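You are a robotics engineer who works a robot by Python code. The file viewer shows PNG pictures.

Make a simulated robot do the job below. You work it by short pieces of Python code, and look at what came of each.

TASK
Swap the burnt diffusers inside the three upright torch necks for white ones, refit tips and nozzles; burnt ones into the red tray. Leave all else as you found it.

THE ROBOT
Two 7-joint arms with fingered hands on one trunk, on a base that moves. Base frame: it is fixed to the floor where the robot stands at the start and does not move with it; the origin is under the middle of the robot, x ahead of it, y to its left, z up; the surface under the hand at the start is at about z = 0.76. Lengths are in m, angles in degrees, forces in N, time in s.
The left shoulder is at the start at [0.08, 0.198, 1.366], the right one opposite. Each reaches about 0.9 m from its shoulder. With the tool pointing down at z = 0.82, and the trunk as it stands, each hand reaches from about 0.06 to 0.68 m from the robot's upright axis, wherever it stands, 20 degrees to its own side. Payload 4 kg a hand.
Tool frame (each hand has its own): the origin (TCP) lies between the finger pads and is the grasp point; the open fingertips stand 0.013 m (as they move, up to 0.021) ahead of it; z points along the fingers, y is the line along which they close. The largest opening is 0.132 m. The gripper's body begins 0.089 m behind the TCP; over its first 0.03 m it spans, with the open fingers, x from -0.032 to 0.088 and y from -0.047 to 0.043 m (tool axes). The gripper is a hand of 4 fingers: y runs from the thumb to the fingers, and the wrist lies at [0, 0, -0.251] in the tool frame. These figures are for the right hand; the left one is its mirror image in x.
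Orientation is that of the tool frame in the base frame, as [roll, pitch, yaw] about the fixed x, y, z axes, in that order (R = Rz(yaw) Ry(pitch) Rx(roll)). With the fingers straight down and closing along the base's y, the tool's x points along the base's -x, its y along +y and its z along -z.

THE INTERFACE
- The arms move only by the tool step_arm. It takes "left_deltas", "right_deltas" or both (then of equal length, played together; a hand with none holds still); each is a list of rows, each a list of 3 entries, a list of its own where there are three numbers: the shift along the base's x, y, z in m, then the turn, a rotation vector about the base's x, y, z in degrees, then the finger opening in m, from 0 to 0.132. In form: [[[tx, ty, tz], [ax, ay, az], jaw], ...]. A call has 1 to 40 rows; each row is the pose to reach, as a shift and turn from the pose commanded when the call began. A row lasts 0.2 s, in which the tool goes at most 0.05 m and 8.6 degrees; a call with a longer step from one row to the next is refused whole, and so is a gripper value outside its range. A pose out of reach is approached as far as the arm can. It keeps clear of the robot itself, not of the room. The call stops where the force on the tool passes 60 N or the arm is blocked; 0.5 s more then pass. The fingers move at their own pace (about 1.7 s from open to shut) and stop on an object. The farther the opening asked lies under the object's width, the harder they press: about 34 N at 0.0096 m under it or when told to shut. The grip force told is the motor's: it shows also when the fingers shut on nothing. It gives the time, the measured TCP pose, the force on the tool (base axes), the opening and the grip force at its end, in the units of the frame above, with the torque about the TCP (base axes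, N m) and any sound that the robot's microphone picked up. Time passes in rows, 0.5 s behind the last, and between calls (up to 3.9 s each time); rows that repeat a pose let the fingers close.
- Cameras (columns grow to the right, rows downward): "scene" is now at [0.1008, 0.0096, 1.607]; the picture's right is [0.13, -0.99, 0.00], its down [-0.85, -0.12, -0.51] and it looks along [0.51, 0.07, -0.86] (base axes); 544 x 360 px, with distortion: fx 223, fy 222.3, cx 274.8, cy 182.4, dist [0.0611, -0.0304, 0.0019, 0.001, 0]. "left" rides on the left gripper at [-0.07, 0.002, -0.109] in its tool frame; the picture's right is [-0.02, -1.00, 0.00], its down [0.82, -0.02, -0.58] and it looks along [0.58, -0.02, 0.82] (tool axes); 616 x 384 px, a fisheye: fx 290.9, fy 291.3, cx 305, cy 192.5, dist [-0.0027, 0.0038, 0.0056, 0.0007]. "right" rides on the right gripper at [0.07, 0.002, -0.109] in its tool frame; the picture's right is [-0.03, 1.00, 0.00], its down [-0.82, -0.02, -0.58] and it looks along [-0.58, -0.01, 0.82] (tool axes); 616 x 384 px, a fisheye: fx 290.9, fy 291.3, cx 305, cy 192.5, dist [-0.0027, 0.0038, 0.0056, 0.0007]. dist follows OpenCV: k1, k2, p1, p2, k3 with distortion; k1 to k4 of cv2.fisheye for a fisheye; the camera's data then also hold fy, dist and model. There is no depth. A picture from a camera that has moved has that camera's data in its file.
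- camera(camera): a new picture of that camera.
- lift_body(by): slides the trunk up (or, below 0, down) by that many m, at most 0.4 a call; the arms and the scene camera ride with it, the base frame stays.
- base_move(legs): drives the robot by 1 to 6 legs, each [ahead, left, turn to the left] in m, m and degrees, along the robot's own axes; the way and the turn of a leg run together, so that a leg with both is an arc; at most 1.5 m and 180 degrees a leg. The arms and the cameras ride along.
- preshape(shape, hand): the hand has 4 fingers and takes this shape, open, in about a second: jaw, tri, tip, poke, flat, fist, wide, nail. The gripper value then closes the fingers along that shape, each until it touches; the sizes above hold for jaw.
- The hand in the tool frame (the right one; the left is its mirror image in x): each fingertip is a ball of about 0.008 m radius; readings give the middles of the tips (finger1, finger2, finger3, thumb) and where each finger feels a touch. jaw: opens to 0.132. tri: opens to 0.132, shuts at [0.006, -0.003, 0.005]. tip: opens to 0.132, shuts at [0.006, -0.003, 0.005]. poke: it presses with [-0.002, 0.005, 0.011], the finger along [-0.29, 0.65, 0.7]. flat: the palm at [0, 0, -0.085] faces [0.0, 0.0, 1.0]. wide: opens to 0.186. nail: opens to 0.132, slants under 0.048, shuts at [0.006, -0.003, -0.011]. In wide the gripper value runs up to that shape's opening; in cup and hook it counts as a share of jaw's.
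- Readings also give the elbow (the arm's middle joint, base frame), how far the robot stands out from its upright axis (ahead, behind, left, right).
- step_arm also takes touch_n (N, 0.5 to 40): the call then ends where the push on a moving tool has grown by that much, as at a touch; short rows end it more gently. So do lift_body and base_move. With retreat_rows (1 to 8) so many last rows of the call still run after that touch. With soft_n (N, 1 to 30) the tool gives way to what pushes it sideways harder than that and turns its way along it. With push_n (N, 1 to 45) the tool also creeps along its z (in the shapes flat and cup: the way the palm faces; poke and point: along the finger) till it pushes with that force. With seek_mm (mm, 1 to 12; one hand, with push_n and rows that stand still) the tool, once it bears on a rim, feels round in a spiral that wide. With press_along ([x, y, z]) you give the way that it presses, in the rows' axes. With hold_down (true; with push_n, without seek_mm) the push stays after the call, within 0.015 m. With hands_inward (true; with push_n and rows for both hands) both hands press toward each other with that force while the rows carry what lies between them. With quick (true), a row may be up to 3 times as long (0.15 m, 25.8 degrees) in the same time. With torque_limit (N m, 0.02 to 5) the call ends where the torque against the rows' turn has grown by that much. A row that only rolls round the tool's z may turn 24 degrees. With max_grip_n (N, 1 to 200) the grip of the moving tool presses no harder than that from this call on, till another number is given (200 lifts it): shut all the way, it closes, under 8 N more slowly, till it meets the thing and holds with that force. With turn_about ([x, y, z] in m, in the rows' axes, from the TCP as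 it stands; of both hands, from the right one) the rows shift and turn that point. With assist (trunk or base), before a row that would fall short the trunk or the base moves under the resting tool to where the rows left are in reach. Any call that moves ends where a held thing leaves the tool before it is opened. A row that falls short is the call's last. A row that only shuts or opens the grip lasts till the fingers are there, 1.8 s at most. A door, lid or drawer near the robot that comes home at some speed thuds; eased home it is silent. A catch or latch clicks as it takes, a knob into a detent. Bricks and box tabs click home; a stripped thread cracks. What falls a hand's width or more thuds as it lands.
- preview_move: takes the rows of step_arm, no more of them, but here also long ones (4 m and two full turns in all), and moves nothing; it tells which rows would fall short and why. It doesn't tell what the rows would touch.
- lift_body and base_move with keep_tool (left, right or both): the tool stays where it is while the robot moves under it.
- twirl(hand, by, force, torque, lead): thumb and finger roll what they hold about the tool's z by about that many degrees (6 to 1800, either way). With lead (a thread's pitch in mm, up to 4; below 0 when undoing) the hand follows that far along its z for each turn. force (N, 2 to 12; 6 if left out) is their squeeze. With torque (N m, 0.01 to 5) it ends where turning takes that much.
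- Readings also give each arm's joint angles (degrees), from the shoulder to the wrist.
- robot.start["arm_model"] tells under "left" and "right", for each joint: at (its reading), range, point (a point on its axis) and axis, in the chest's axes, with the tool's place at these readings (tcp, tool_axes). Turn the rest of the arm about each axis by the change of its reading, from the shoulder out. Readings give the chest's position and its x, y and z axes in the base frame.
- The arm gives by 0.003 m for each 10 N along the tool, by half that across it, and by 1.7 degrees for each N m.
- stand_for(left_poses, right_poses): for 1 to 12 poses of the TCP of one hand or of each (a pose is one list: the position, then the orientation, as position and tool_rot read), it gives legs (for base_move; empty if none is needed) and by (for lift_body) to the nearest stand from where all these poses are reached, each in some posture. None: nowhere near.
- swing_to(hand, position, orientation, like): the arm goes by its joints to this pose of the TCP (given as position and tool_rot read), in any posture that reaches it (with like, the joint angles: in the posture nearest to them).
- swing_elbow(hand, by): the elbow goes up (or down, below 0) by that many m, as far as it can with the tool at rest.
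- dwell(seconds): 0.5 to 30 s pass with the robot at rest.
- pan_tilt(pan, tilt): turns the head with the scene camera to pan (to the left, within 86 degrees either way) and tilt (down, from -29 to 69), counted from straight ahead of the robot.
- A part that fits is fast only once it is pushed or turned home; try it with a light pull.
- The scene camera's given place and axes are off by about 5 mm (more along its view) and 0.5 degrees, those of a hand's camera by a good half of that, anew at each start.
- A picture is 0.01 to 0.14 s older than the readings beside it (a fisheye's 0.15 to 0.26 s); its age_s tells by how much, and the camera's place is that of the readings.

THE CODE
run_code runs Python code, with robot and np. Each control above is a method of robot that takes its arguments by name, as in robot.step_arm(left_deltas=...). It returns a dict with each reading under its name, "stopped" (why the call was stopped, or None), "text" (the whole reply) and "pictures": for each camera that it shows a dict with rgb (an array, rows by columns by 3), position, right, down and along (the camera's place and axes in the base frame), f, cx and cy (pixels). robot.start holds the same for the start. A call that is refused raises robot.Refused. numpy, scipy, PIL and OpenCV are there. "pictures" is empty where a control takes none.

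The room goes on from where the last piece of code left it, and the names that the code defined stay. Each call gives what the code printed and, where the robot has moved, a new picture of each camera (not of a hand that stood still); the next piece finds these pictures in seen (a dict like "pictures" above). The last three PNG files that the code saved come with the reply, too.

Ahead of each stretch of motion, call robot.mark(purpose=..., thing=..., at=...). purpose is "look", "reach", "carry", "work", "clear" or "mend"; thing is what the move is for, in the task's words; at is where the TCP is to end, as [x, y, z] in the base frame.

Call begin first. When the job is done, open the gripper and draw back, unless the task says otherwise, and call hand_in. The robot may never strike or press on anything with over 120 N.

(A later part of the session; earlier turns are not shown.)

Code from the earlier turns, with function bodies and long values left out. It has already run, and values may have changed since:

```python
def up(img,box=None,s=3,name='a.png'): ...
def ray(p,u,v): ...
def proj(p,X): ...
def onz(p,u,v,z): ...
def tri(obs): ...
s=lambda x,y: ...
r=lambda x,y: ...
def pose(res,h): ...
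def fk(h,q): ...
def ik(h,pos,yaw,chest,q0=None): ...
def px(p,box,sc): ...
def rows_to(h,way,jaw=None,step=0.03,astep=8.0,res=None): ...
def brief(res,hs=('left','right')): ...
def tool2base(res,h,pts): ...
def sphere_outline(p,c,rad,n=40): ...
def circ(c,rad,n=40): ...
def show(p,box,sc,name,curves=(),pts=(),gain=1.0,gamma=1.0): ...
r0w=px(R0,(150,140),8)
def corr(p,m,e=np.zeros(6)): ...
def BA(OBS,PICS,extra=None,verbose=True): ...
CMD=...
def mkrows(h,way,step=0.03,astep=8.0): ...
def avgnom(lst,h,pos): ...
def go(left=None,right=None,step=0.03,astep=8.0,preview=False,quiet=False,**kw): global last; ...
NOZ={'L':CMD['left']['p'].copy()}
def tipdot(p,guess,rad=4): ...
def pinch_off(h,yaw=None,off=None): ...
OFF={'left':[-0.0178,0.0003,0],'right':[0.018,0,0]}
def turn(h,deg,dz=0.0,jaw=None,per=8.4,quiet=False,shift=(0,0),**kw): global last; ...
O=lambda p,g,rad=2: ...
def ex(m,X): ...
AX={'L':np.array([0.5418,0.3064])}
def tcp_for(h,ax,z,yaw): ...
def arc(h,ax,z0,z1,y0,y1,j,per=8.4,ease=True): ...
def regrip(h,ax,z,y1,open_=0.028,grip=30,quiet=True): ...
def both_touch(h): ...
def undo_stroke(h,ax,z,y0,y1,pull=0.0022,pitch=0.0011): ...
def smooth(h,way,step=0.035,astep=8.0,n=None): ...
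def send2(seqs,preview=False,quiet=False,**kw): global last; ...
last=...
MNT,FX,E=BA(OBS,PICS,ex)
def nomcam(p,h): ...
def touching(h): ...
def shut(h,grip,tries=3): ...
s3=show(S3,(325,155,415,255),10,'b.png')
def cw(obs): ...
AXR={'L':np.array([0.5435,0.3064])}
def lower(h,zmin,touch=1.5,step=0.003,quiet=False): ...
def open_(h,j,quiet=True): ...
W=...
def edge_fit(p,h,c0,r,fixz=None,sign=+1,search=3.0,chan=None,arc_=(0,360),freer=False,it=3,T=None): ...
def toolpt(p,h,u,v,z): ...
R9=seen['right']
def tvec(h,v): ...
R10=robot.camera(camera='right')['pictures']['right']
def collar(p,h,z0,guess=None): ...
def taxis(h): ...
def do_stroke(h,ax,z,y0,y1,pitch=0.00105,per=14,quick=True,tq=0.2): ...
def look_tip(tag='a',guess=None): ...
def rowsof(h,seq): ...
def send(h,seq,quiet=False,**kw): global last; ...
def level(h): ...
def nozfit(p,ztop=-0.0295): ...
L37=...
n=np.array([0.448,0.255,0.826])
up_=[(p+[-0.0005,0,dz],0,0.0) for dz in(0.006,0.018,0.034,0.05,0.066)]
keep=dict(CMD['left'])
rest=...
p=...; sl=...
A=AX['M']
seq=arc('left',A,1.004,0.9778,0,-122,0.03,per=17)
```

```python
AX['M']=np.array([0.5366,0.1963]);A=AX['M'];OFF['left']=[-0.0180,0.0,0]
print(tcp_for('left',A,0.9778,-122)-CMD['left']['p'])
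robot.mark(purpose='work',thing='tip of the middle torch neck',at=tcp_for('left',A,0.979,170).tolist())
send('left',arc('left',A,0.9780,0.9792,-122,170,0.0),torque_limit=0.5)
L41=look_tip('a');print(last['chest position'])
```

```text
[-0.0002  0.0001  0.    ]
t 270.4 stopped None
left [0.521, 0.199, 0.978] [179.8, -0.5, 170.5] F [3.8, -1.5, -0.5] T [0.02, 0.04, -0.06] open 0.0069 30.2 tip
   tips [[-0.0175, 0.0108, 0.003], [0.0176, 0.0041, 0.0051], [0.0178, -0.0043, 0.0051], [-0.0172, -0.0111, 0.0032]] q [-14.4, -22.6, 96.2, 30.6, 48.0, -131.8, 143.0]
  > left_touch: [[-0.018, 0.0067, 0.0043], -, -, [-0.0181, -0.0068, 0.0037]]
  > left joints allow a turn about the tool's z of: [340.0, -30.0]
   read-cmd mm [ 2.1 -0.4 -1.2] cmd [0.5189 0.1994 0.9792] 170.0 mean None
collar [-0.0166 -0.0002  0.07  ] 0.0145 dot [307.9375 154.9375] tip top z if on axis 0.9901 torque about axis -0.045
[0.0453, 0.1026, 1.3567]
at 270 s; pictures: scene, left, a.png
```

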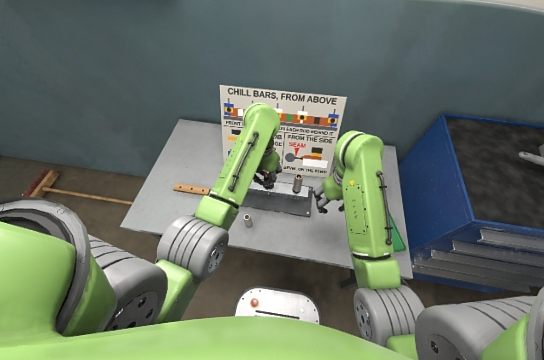

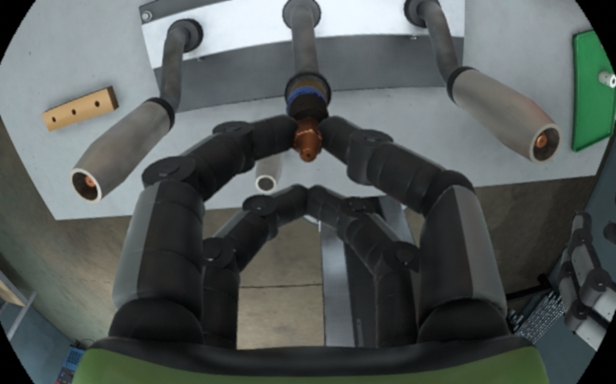

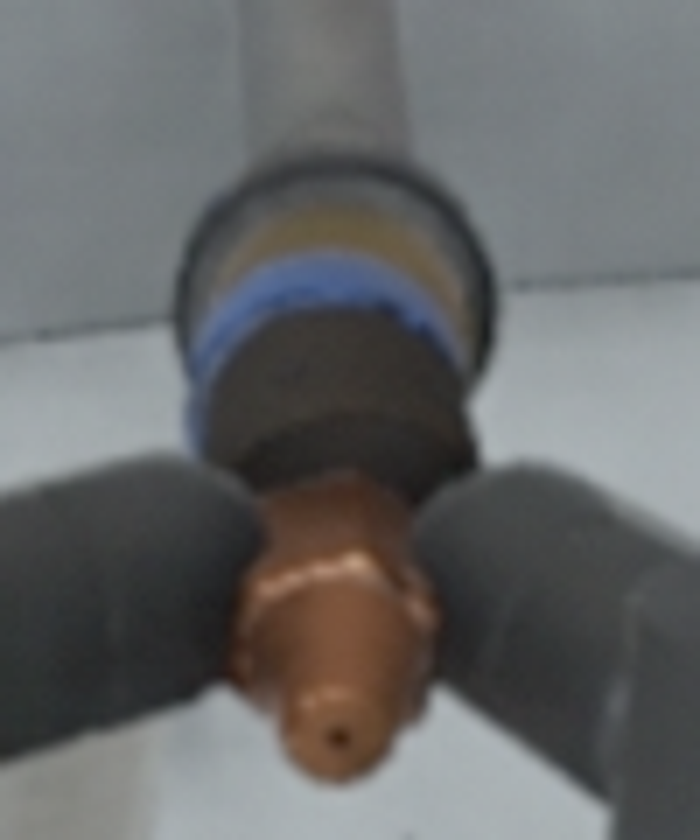

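```python
CMD['left']['p'][2]-=0.0012;OFF['left']=[-0.0183,0.0002,0]
z=0.9793
robot.mark(purpose='work',thing='tip of the middle torch neck',at=tcp_for('left',A,0.983,160).tolist())
for k in range(3):
    z=undo_stroke('left',A,z,-142,160,pull=0.0007,pitch=0.00105)
    look_tip('abc'[k])
    F=np.array(last['left_ft_force'])
    if last['stopped'] or np.linalg.norm(F)>7 or not touching('left'): print('halt');break
print(z,last['chest position'])
```

```text
t 282.3 stopped None
left [0.5205, 0.2024, 0.9811] [-179.9, -0.1, 160.4] F [2.6, -1.3, -1.1] T [0.07, 0.09, -0.06] open 0.0084 29.8 tip
   tips [[-0.0176, 0.0107, 0.0046], [0.018, 0.0049, 0.0035], [0.0183, -0.004, 0.0041], [-0.0187, -0.0114, 0.0031]] q [-13.7, -23.2, 96.3, 31.9, 49.0, -132.9, 133.0]
  > left_touch: [[-0.0179, 0.0058, 0.0043], -, -, [-0.0189, -0.0075, 0.0026]]
  > left joints allow a turn about the tool's z of: [330.0, -40.0]
   read-cmd mm [1.2 0.  0.2] cmd [0.5193 0.2024 0.9809] 160.0 mean None
collar [-0.0183 -0.0011  0.0731] 0.0146 dot [309.6875 148.3125] tip top z if on axis 0.9912 torque about axis -0.053
t 294.7 stopped None
left [0.5203, 0.2027, 0.9832] [179.8, -0.3, 160.5] F [2.1, -0.6, -1.7] T [0.02, 0.05, -0.01] open 0.0086 30.3 tip
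   tips [[-0.0178, 0.0116, 0.0024], [0.0181, 0.0065, 0.0037], [0.0178, -0.0032, 0.0045], [-0.019, -0.0121, 0.0028]] q [-13.9, -20.6, 88.2, 41.8, 54.8, -141.5, 139.2]
  > left_touch: [[-0.0176, 0.0071, 0.0033], -, -, [-0.019, -0.0068, 0.0032]]
  > left joints allow a turn about the tool's z of: [330.0, -30.0]
   read-cmd mm [1.  0.3 1.4] cmd [0.5193 0.2024 0.9818] 160.0 mean None
collar [-0.0182 -0.0007  0.0752] 0.0147 dot [309.5625 147.3125] tip top z if on axis 0.9922 torque about axis -0.012
t 307.4 stopped None
left [0.5219, 0.2032, 0.9815] [179.9, -0.1, 160.2] F [3.1, -1.2, 0.4] T [0.08, 0.07, -0.03] open 0.0077 30.3 tip
   tips [[-0.0185, 0.0106, 0.0043], [0.0178, 0.0049, 0.0041], [0.0177, -0.0051, 0.0042], [-0.0194, -0.0123, 0.0038]] q [-13.8, -22.7, 96.2, 32.3, 49.6, -134.1, 133.8]
  > left_touch: [[-0.0179, 0.0073, 0.0047], -, -, [-0.0184, -0.0073, 0.0045]]
  > left joints allow a turn about the tool's z of: [330.0, -30.0]
   read-cmd mm [ 2.6  0.8 -1.1] cmd [0.5193 0.2024 0.9826] 160.0 mean None
collar [-0.0172 -0.0004  0.0735] 0.0145 dot [309.5625 152.4375] tip top z if on axis 0.9929 torque about axis -0.028
0.9819424999999999 [0.0441, 0.1018, 1.3533]
at 307 s; pictures: scene, left, a.png, b.png, c.png
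```

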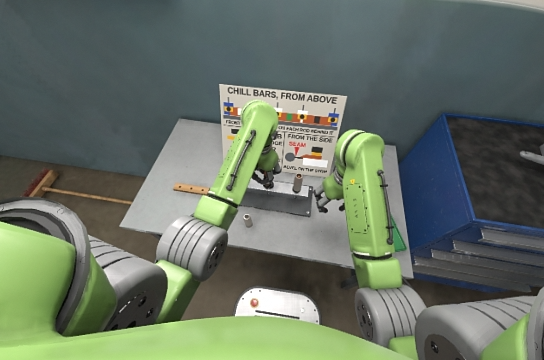

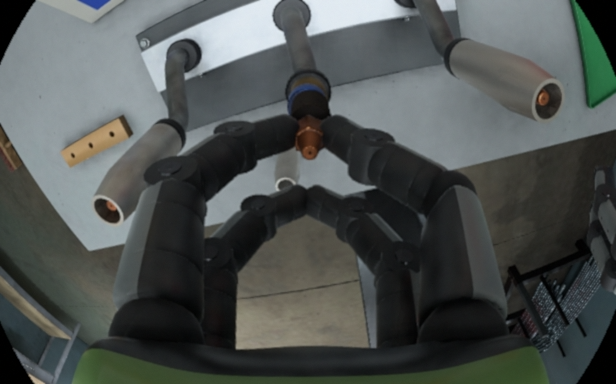

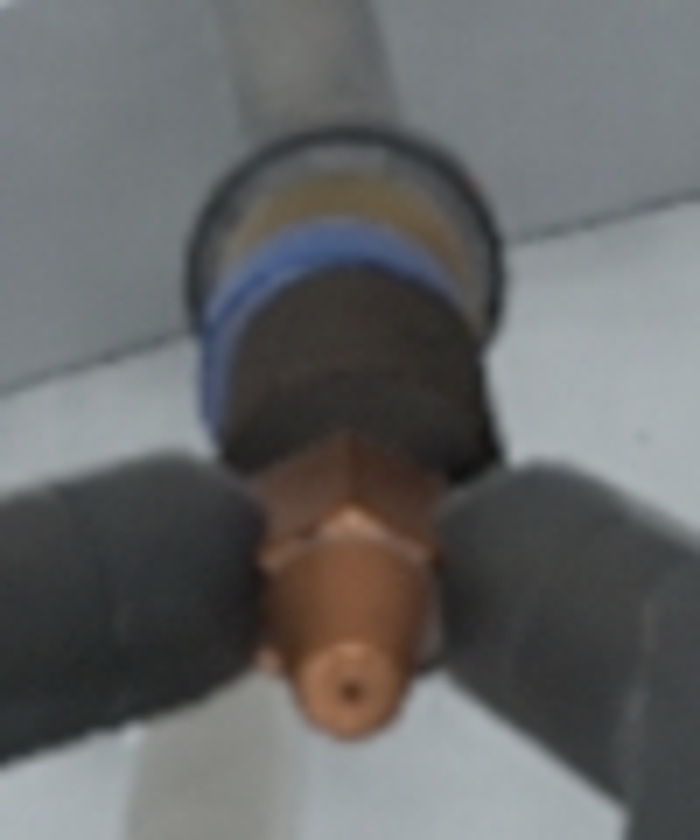

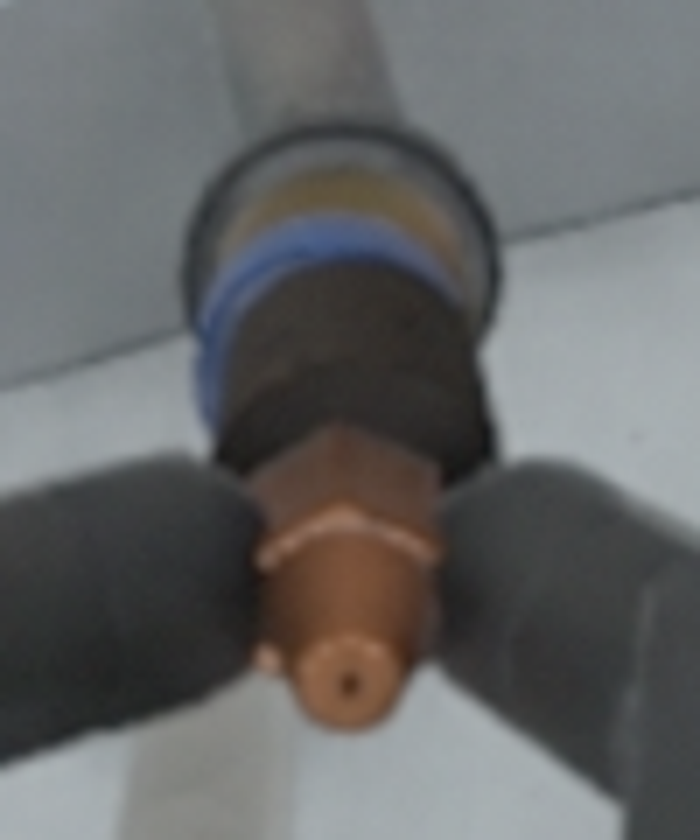

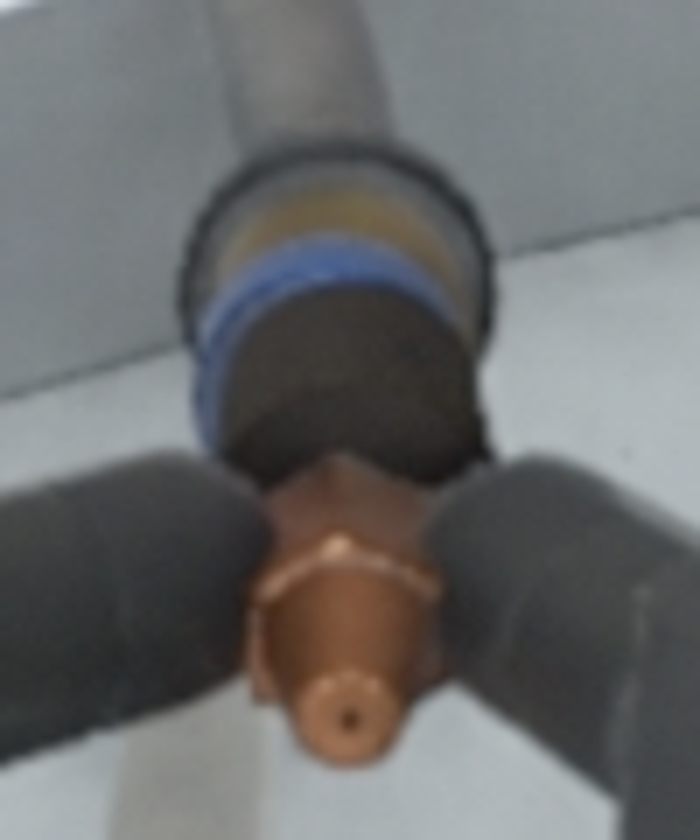

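```python
AX['M']=np.array([0.5371,0.1961]);A=AX['M']
z=undo_stroke('left',A,0.9822,-137,168,pull=0.0032,pitch=0.00105)
L42=look_tip('a')
c=CMD['left'];p=c['p'].copy()
send('left',[(p+[0,0,dz],168,0.0) for dz in (0.002,0.005,0.009,0.014,0.019,0.023)],touch_n=5)
L43=look_tip('b')
```

```text
t 320.4 stopped None
left [0.521, 0.1992, 0.9877] [179.8, -0.2, 168.3] F [0.2, 0.0, -0.1] T [0.03, 0.03, 0.02] open 0.0069 30.2 tip
   tips [[-0.018, 0.0114, 0.0044], [0.018, 0.0031, 0.0047], [0.0185, -0.0055, 0.0042], [-0.0191, -0.0127, 0.0046]] q [-14.3, -22.4, 96.4, 33.3, 51.6, -137.0, 144.1]
  > left_touch: [[-0.0196, 0.0066, 0.0047], -, -, [-0.019, -0.0071, 0.0041]]
  > left joints allow a turn about the tool's z of: [330.0, -20.0]
   read-cmd mm [ 1.8 -0.5  1.4] cmd [0.5192 0.1997 0.9863] 168.0 mean None
collar [-0.0187  0.0001  0.0797] 0.0146 dot [309.5625 150.4375] tip top z if on axis 1.0003 torque about axis 0.019
t 322.8 stopped None
left [0.5191, 0.199, 1.0091] [179.8, -0.1, 168.2] F [-0.5, 0.6, 0.3] T [0.03, 0.01, 0.0] open 0.0069 30.3 tip
   tips [[-0.018, 0.0114, 0.0044], [0.018, 0.0031, 0.0047], [0.0185, -0.0055, 0.0042], [-0.0191, -0.0127, 0.0046]] q [-14.3, -20.4, 96.2, 35.7, 57.9, -145.4, 150.4]
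  > left_touch: [[-0.0193, 0.0056, 0.0041], -, -, [-0.0196, -0.0074, 0.0031]]
  > left joints allow a turn about the tool's z of: [330.0, -20.0]
   read-cmd mm [-0.1 -0.7 -0.2] cmd [0.5192 0.1997 1.0093] 168 mean None
collar [-0.0183  0.0002  0.1011] 0.0145 dot [309.6875 150.4375] tip top z if on axis 1.0209 torque about axis -0.009
at 323 s; pictures: scene, left, a.png, b.png
```

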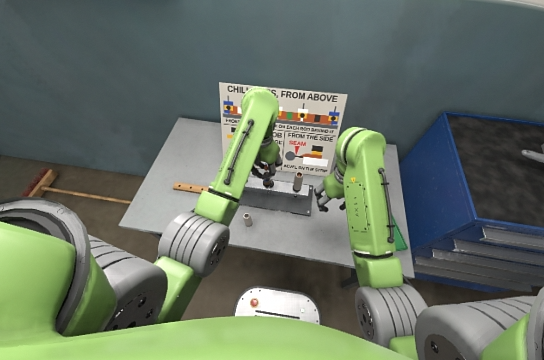

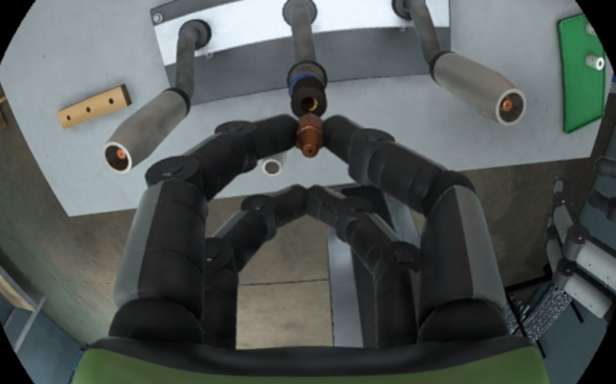

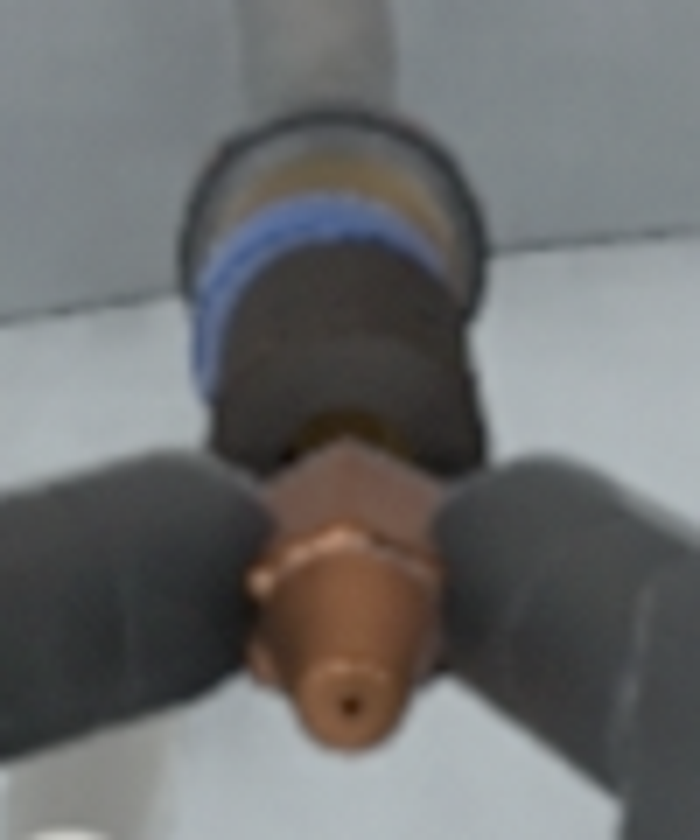

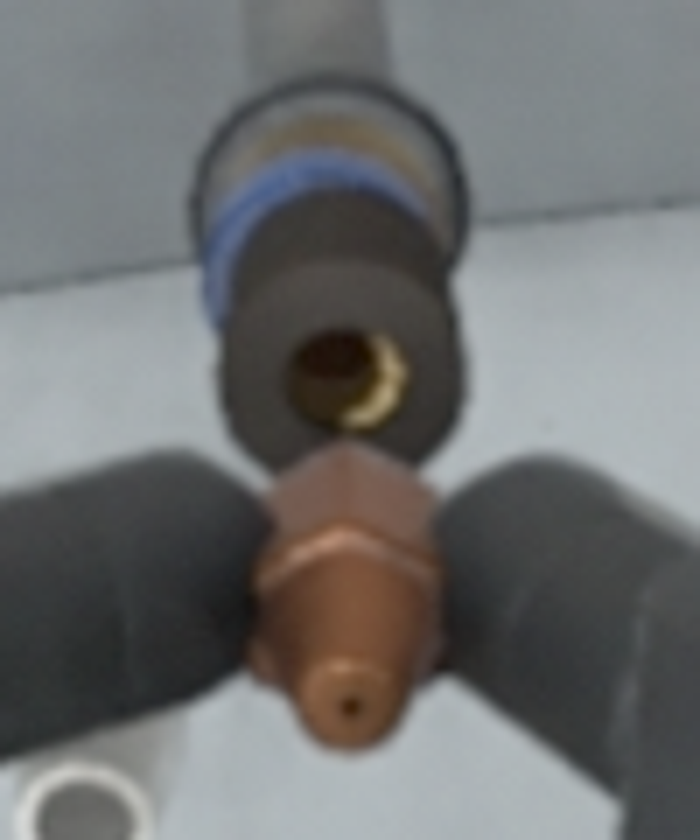

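```python
AXR['M']=np.array([0.5384,0.1960]);OFF['right']=[0.018,0,0]
g=tcp_for('right',AXR['M'],0.9595,180)
sl=smooth('left',[([0.518,0.23,1.03],None,None),([0.515,0.33,1.032],None,None),([0.52,0.43,1.02],None,None)],step=0.036)
sr=smooth('right',[([0.47,0.06,1.0],190,None),([0.495,0.135,1.015],184,None),([0.54,0.185,1.012],180,0.036),([g[0],g[1],0.995],None,0.036),(g,None,0.034)],step=0.026)
sr=[(CMD['right']['p'].copy(),195,0.034)]*2+sr
if send2({'left':sl,'right':sr},preview=True):
    robot.mark(purpose='reach',thing='burnt diffuser of the middle torch neck',at=g.tolist())
    send2({'left':sl,'right':sr+[sr[-1]]})
    R15=robot.camera(camera='right')['pictures']['right'];TR=nomcam(R15,'right')
    zt=last['right_position'][2]-0.964
    c,rr,e_=edge_fit(R15,'right',[0.018,0,zt],0.00995,fixz=zt,freer=True,sign=0,arc_=(100,260),search=7);print('top',c,rr,e_,'collar',collar(R15,'right',last['right_position'][2]))
    show(R15,(245,70,370,200),8,'a.png',[proj(TR,circ(c,rr))],gamma=0.55)
```

```text
16 rows: ['every row is in reach']
t 327.2 stopped None
left [0.5198, 0.4307, 1.0194] [179.9, -0.1, 168.2] F [1.1, -0.9, -0.6] T [-0.04, 0.01, 0.03] open 0.0068 30.2 tip
   tips [[-0.018, 0.0114, 0.0044], [0.018, 0.0031, 0.0047], [0.0185, -0.0055, 0.0042], [-0.0176, -0.0122, 0.0039]] q [18.0, -15.0, 86.5, 45.2, 69.0, -158.5, 129.2]
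right [0.5545, 0.1959, 0.9581] [-179.9, -0.1, 179.8] F [0.3, 0.4, -0.1] T [0.0, -0.01, 0.02] open 0.0355 0.0 tip
   tips [[0.0182, 0.0244, 0.0049], [-0.018, 0.0253, 0.0048], [-0.0184, -0.0264, 0.0052], [0.018, -0.026, 0.0046]] q [-34.0, 16.5, 51.4, 38.7, 129.3, 135.4, 73.4]
  > left_touch: [[-0.0175, 0.0057, 0.0039], -, -, [-0.018, -0.0077, 0.0033]]
  > left joints allow a turn about the tool's z of: [300.0, -50.0]
  > right joints allow a turn about the tool's z of: [110.0, -250.0]
   read-cmd mm left [-0.2  0.7 -0.6]
   read-cmd mm right [-1.9 -0.1 -1.4]
   chest [0.0434, 0.1045, 1.3496]
top [ 0.0171 -0.0008 -0.0059] 0.009841914825626024 0.050833150603784835 collar (array([0.0171, 0.0001, 0.0501]), np.float64(0.01439122821502887), 0.06672637164475102)
at 327 s; pictures: scene, right, left, a.png
```

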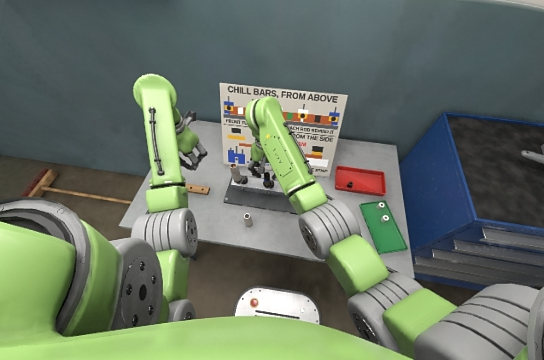

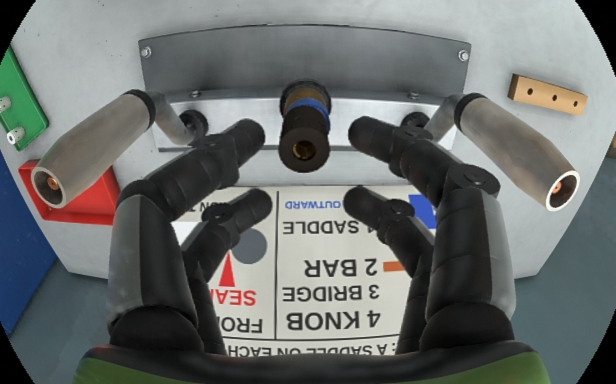

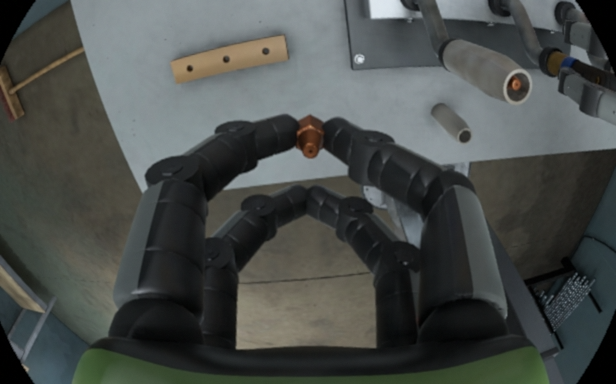

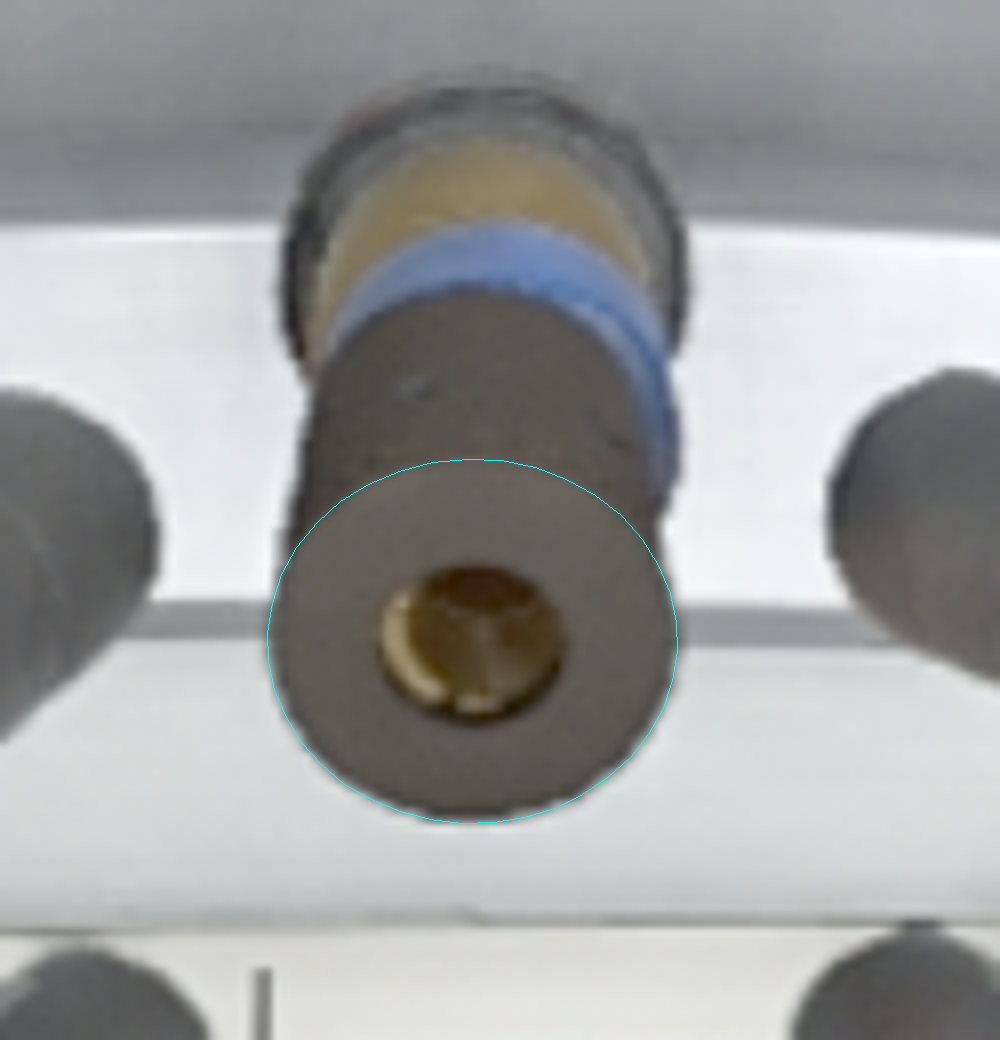

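```python
S5=seen['scene']
e=CMD['right']['p']+[0.0012,-0.0004,0.0008]
send('right',[(e,180,0.029),(e,180,0.0),(e,180,0.0)],max_grip_n=12,quiet=True)
ok=touching('right') or shut('right',12)
brief(last,('right',))
if ok:
    robot.mark(purpose='work',thing='burnt diffuser of the middle torch neck',at=[e[0],e[1],0.995])
    send('right',[(e+[0,0,dz],180,0.0) for dz in (0.003,0.008,0.013,0.018,0.023,0.028,0.033)],touch_n=8)
    R16=robot.camera(camera='right')['pictures']['right']
    show(R16,(255,55,360,185),7,'a.png',gamma=0.55)
    print(collar(R16,'right',last['right_position'][2]))
s5=show(S5,(345,190,425,265),11,'b.png')
```

```text
t 328.9 stopped None
right [0.5567, 0.1965, 0.9581] [-179.9, -0.1, 179.8] F [0.1, 0.0, 1.4] T [-0.03, 0.01, 0.0] open 0.0089 10.7 tip
   tips [[0.0185, 0.017, 0.0061], [-0.0178, 0.0069, 0.0061], [-0.0191, -0.0074, 0.0058], [0.018, -0.0167, 0.0062]] q [-33.8, 16.9, 51.1, 38.4, 129.4, 135.2, 73.4]
  > left_touch: [[-0.017, 0.0061, 0.0035], -, -, [-0.0174, -0.0086, 0.0037]]
  > right_touch: [[0.0191, 0.0095, 0.0059], -, -, [0.0191, -0.0105, 0.0058]]
  > right joints allow a turn about the tool's z of: [110.0, -250.0]
t 330.8 stopped None
right [0.5574, 0.1962, 0.9927] [-179.9, -0.1, 179.8] F [0.2, 0.0, -0.5] T [0.02, 0.0, 0.02] open 0.01 12.1 tip
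   tips [[0.0177, 0.0152, 0.0048], [-0.018, 0.0052, 0.0039], [-0.0176, -0.0061, 0.0039], [0.018, -0.0152, 0.0047]] q [-33.8, 17.4, 56.2, 35.9, 125.2, 141.1, 69.1]
  > left_touch: [[-0.0182, 0.0061, 0.0043], -, -, [-0.0189, -0.0079, 0.0047]]
  > right_touch: [[0.0203, 0.0096, 0.0048], -, -, [0.0183, -0.0099, 0.0049]]
  > right joints allow a turn about the tool's z of: [120.0, -250.0]
   read-cmd mm [-0.2  0.6 -0.6] cmd [0.5576 0.1956 0.9933] 180 mean None
(array([0.0184, 0.0009, 0.0847]), np.float64(0.014653345210586095), 0.15341156253923566)
at 331 s; pictures: scene, right, a.png, b.png
```

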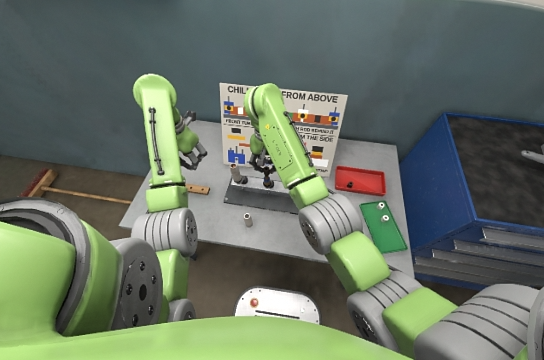

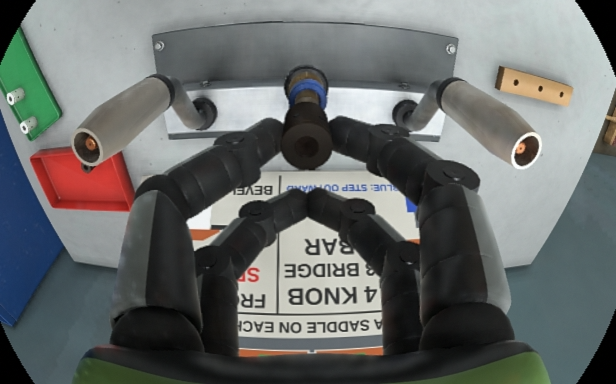

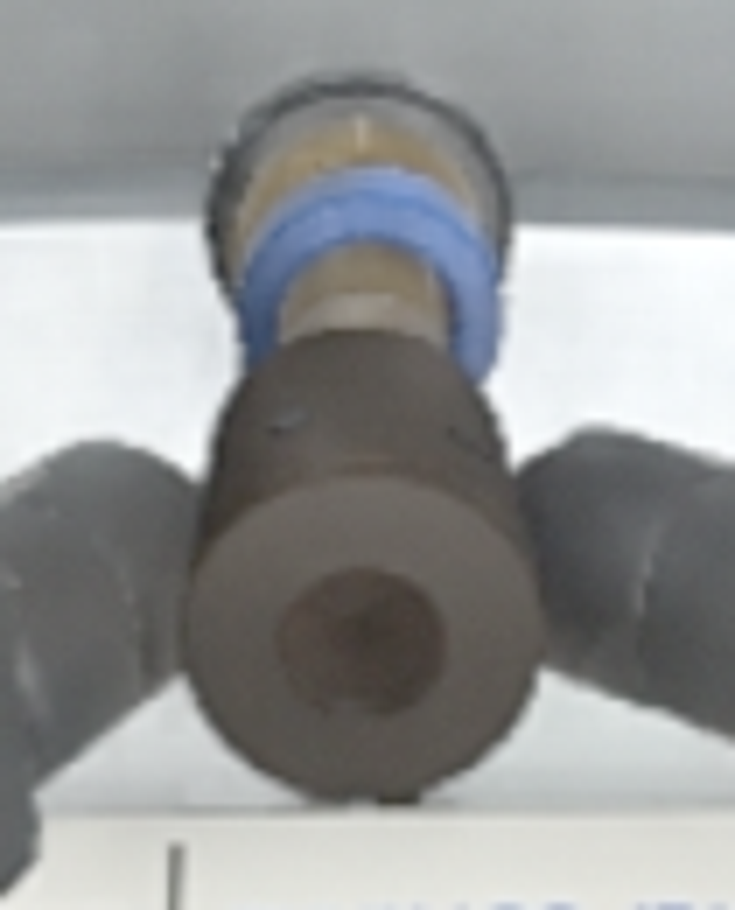

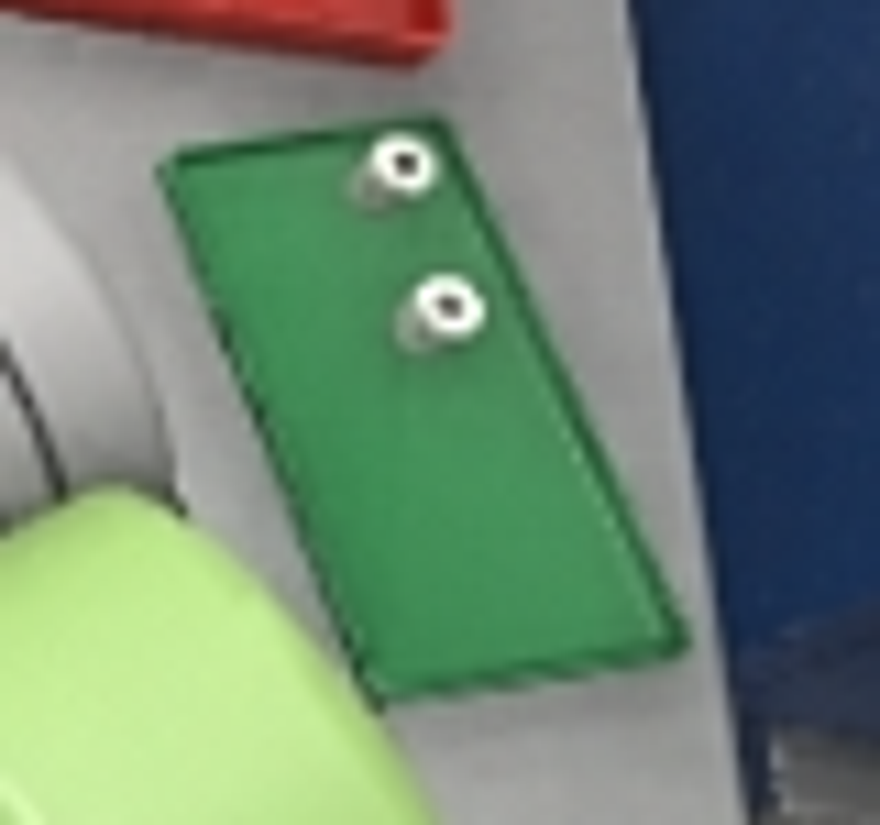

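```python
def wz(o,cam,z): return onz(corr(o[0],MNT[cam]),o[1],o[2],z)
old=np.array([wz(o,'right',0.771) for o in(r0w(992,655),r0w(472,708),r(412,275),r(608,230))])
oldS=np.array([wz(o,'scene',0.771) for o in(s3(338,465),s3(612,466))])
new=np.array([wz(o,'scene',0.771) for o in(s5(160,160),s5(443,116),s5(692,652),s5(380,708))])
print(old,oldS,new,old.mean(0),new.mean(0))
ang=lambda q:np.degrees(np.arctan2(*((q[0]+q[1]-q[2]-q[3])[[1,0]])))
print(ang(old),ang(new))
# rim height from the two close pictures R9, R10 (corner nearest W3)
a9=px(R9,(250,0),6)(140,892);a10=px(R10,(220,60),6)(312,770)
o1,d1=ray(nomcam(R9,'right'),*a9[1:]);o2,d2=ray(nomcam(R10,'right'),*a10[1:])
X=np.array([0.0224,-0.001,0.0335]);Y=np.array([0.0174,0.0014,-0.001]);sh=X-Y
A_=np.stack([d1,-d2],1);t=np.linalg.lstsq(A_,(o2+sh)-o1,rcond=None)[0];print('rim corner rel. to white top',o1+t[0]*d1-X)
W['W2']=wz(s5(405,163),'scene',0.7885)+(W['W2']-wz(s3(557,497),'scene',0.7885));W['W1']=wz(s5(449,306),'scene',0.7885)+(W['W1']-wz(s3(572,625),'scene',0.7885));print(W)
p=CMD['right']['p'];t_=np.array([0.670,-0.215,0.794])
sr=smooth('right',[([p[0]-0.002,p[1]-0.02,1.026],None,None),([0.565,0.06,1.028],None,None),([0.60,-0.07,0.98],None,None),([0.655,-0.195,0.88],None,None),([t_[0],t_[1],0.82],None,None),(t_,None,None)],step=0.042)
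if send2({'right':sr+[(np.array([t_[0],t_[1],0.776]),180,0.0)]},preview=True):
    robot.mark(purpose='carry',thing='burnt diffuser of the middle torch neck',at=[t_[0],t_[1],0.782])
    send2({'right':sr})
```

```text
[[ 0.5789 -0.1721  0.771 ]
 [ 0.5915 -0.2757  0.771 ]
 [ 0.3986 -0.2948  0.771 ]
 [ 0.3862 -0.192   0.771 ]] [[ 0.5818 -0.1698  0.771 ]
 [ 0.5972 -0.2781  0.771 ]] [[ 0.5685 -0.1726  0.771 ]
 [ 0.6016 -0.2757  0.771 ]
 [ 0.4131 -0.3319  0.771 ]
 [ 0.3797 -0.2305  0.771 ]] [ 0.4888 -0.2336  0.771 ] [ 0.4907 -0.2527  0.771 ]
5.7702274486898215 16.82014951635852
rim corner rel. to white top [-0.0316 -0.0187  0.016 ]
{'W1': array([ 0.5149, -0.2599,  0.7878]), 'W2': array([ 0.5679, -0.251 ,  0.7874]), 'W3': array([ 0.5704, -0.2086,  0.7873])}
17 rows: ['every row is in reach']
t 335.2 stopped None
right [0.6687, -0.2147, 0.7929] [180.0, -0.1, 179.8] F [0.3, -0.6, -0.7] T [0.0, 0.04, 0.0] open 0.01 11.9 tip
   tips [[0.0176, 0.0142, 0.0048], [-0.018, 0.0052, 0.0039], [-0.0176, -0.0061, 0.0039], [0.018, -0.0152, 0.0047]] q [12.4, 44.5, 8.8, 20.9, 154.2, 88.1, 51.9]
  > left_touch: [[-0.0188, 0.0061, 0.0041], -, -, [-0.019, -0.0078, 0.0043]]
  > right_touch: [[0.0186, 0.0091, 0.0052], -, -, [0.0177, -0.01, 0.0059]]
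  > right joints allow a turn about the tool's z of: [120.0, -220.0]
   read-cmd mm right [-1.3  0.3 -1.1]
   chest [0.0446, 0.1033, 1.3535]
at 335 s; pictures: scene, right
```

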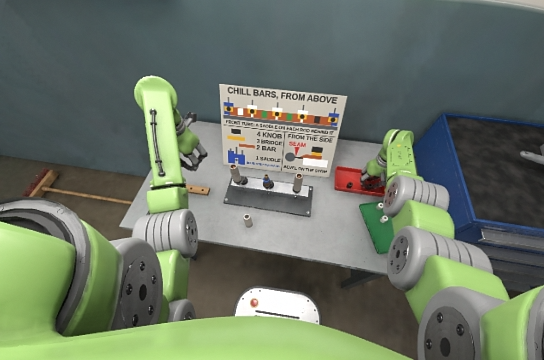

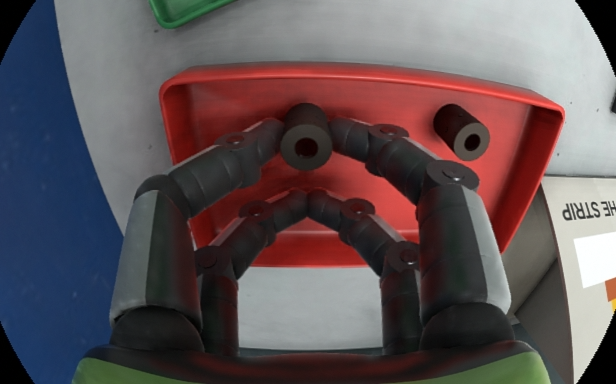

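```python
lower('right',0.774,touch=2.0)
if last['stopped']:
    robot.mark(purpose='clear',thing='burnt diffuser of the middle torch neck',at=[0.670,-0.215,0.83])
    open_('right',0.032)
    p=CMD['right']['p'].copy();tgt=tcp_for('right',W['W2'],0.815,197)
    sr=smooth('right',[([p[0],p[1],0.826],None,None),([0.625,-0.232,0.838],190,None),(tgt+[0.003,0,0.01],197,None),(tgt,197,0.032)],step=0.02)
    if last['right_opening']>0.026 and send2({'right':sr},preview=True):
        robot.mark(purpose='reach',thing='white diffuser',at=tgt.tolist())
        send2({'right':sr+[sr[-1]]})
        R17=robot.camera(camera='right')['pictures']['right'];TR=nomcam(R17,'right')
        zt=last['right_position'][2]-0.788
        c,rr,e_=edge_fit(R17,'right',[0.018,0,zt],0.01005,fixz=zt,freer=True,chan=[.5,0,.5],search=12,it=4);print(c,rr,e_)
        show(R17,(220,0,400,200),5,'a.png',[proj(TR,circ(c,rr))])
```

```text
t 336.8 stopped stopped in row 6 (right hand): the force on the tool changed by as much as was asked; the commanded pose now lies on the row's line, as far along as the tool got
right [0.669, -0.2139, 0.7814] [180.0, -0.2, 179.8] F [0.1, 0.8, 0.0] T [-0.01, 0.0, -0.02] open 0.01 12.0 tip
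   tips [[0.0176, 0.0142, 0.0048], [-0.018, 0.0052, 0.0039], [-0.0176, -0.0061, 0.0039], [0.018, -0.0152, 0.0047]] q [12.3, 51.0, 0.4, 18.9, 156.0, 83.2, 53.9]
  > left_touch: [[-0.0181, 0.0054, 0.0046], -, -, [-0.0189, -0.0083, 0.0047]]
  > right_touch: [[0.0196, 0.0089, 0.0051], -, -, [0.0177, -0.0105, 0.0045]]
  > right joints allow a turn about the tool's z of: [120.0, -230.0]
  > stopped in row 6 (right hand): the force on the tool changed by as much as was asked; the commanded pose now lies on the row's line, as far along as the tool got
   read-cmd mm [-1.   1.1  0. ] cmd [ 0.67   -0.215   0.7814] 180.0 mean None
10 rows: ['every row is in reach']
t 341.3 stopped None
right [0.5857, -0.2462, 0.8146] [-179.9, -0.2, -163.3] F [-0.2, 0.0, -0.5] T [0.01, 0.01, -0.01] open 0.0328 0.0 tip
   tips [[0.018, 0.0241, 0.0052], [-0.0178, 0.0239, 0.005], [-0.0182, -0.0218, 0.0055], [0.0187, -0.0234, 0.0045]] q [18.0, 10.4, 40.6, 36.8, 146.0, 106.4, 21.5]
  > left_touch: [[-0.0179, 0.006, 0.0048], -, -, [-0.0184, -0.008, 0.0041]]
  > right joints allow a turn about the tool's z of: [150.0, -200.0]
   read-cmd mm right [ 0.6 -0.4 -0.4]
   chest [0.0437, 0.1021, 1.3572]
[ 0.0175 -0.001   0.0266] 0.01028906131836762 0.18469340762812209
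at 341 s; pictures: scene, right, a.png
```

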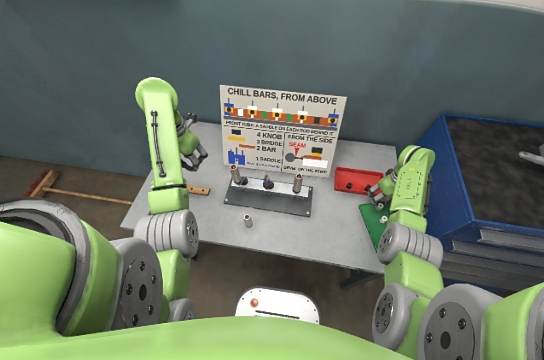

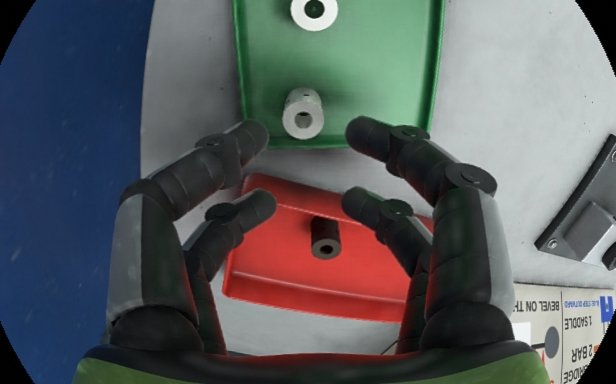

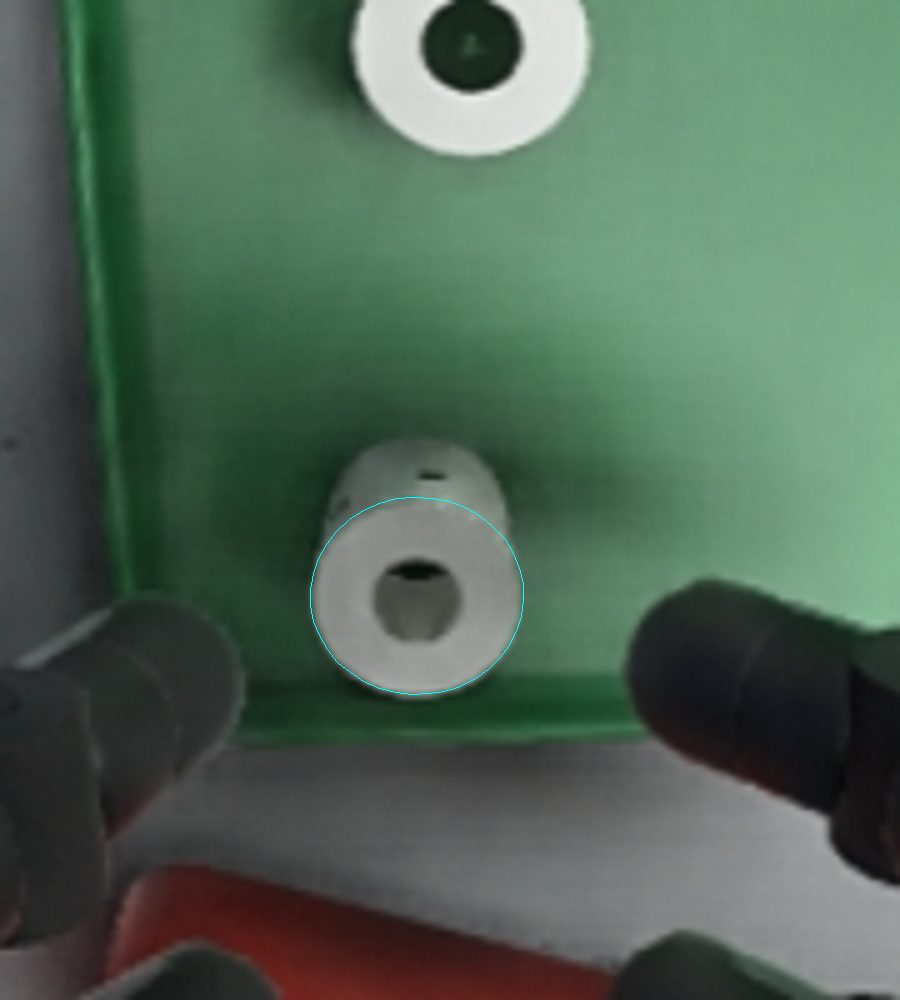

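```python
ch,rh,e_=edge_fit(R17,'right',c,0.00435,fixz=zt,freer=True,sign=-1);print('hole',ch,rh,e_)
q=px(R17,(220,0),5)
print('green rim',toolpt(R17,'right',*q(420,745)[1:],zt+0.016),toolpt(R17,'right',*q(110,500)[1:],zt+0.016))
for uv in[(247,178),(250,190),(300,197),(340,204)]: print('red',uv,toolpt(R17,'right',*uv,zt+0.002),toolpt(R17,'right',*uv,zt+0.027))
e=CMD['right']['p']+tvec('right',[ch[0]-0.018,ch[1],0]);e[2]=0.7862
robot.mark(purpose='reach',thing='white diffuser',at=e.tolist())
send('right',[(e+[0,0,dz],197,0.031) for dz in(0.022,0.015,0.009,0.004,0.001,0)],touch_n=3)
R18=robot.camera(camera='right')['pictures']['right']
zt=last['right_position'][2]-0.788
ch,rh,e_=edge_fit(R18,'right',[0.018,0,zt],0.00435,fixz=zt,freer=True,sign=-1,search=5);print('hole',ch,rh,e_)
co,ro,e_=edge_fit(R18,'right',ch,0.01005,fixz=zt,freer=True,chan=[.5,0,.5],arc_=(60,300));print('outer',co,ro,e_)
show(R18,(220,60,400,240),5,'a.png',[proj(TR,circ(ch,rh)),proj(TR,circ(co,ro))])
```

```text
hole [ 0.0172 -0.0011  0.0266] 0.004313420229865116 0.04789019269640177
green rim [-0.0065 -0.0013  0.0426] [ 0.0242 -0.0334  0.0426]
red (247, 178) [-0.0164 -0.0329  0.0286] [-0.0323 -0.0391  0.0536]
red (250, 190) [-0.0245 -0.0323  0.0286] [-0.0419 -0.0384  0.0536]
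red (300, 197) [-0.0302 -0.004   0.0286] [-0.0486 -0.0048  0.0536]
red (340, 204) [-0.036   0.0192  0.0286] [-0.0554  0.0228  0.0536]
t 342.9 stopped None
right [0.5861, -0.2476, 0.7843] [180.0, -0.3, -163.3] F [-0.3, 0.0, 0.3] T [-0.02, 0.01, -0.01] open 0.0317 0.0 tip
   tips [[0.018, 0.0224, 0.0053], [-0.0178, 0.0239, 0.005], [-0.0182, -0.0218, 0.0055], [0.0175, -0.0234, 0.0054]] q [18.0, 13.3, 34.9, 35.2, 148.8, 100.4, 24.3]
  > left_touch: [[-0.0179, 0.006, 0.0044], -, -, [-0.0188, -0.0084, 0.0038]]
  > right_touch: [-, -, [-0.0245, -0.0381, -0.0043], -]
  > right joints allow a turn about the tool's z of: [150.0, -200.0]
   read-cmd mm [-0.1 -1.  -1.9] cmd [ 0.5862 -0.2466  0.7862] 197 mean None
hole [ 0.0183 -0.0007 -0.0037] 0.004310093429686508 0.04990317259299373
outer [ 0.0184 -0.0007 -0.0037] 0.009863696349864698 0.06379452671853487
at 343 s; pictures: scene, right, a.png
```

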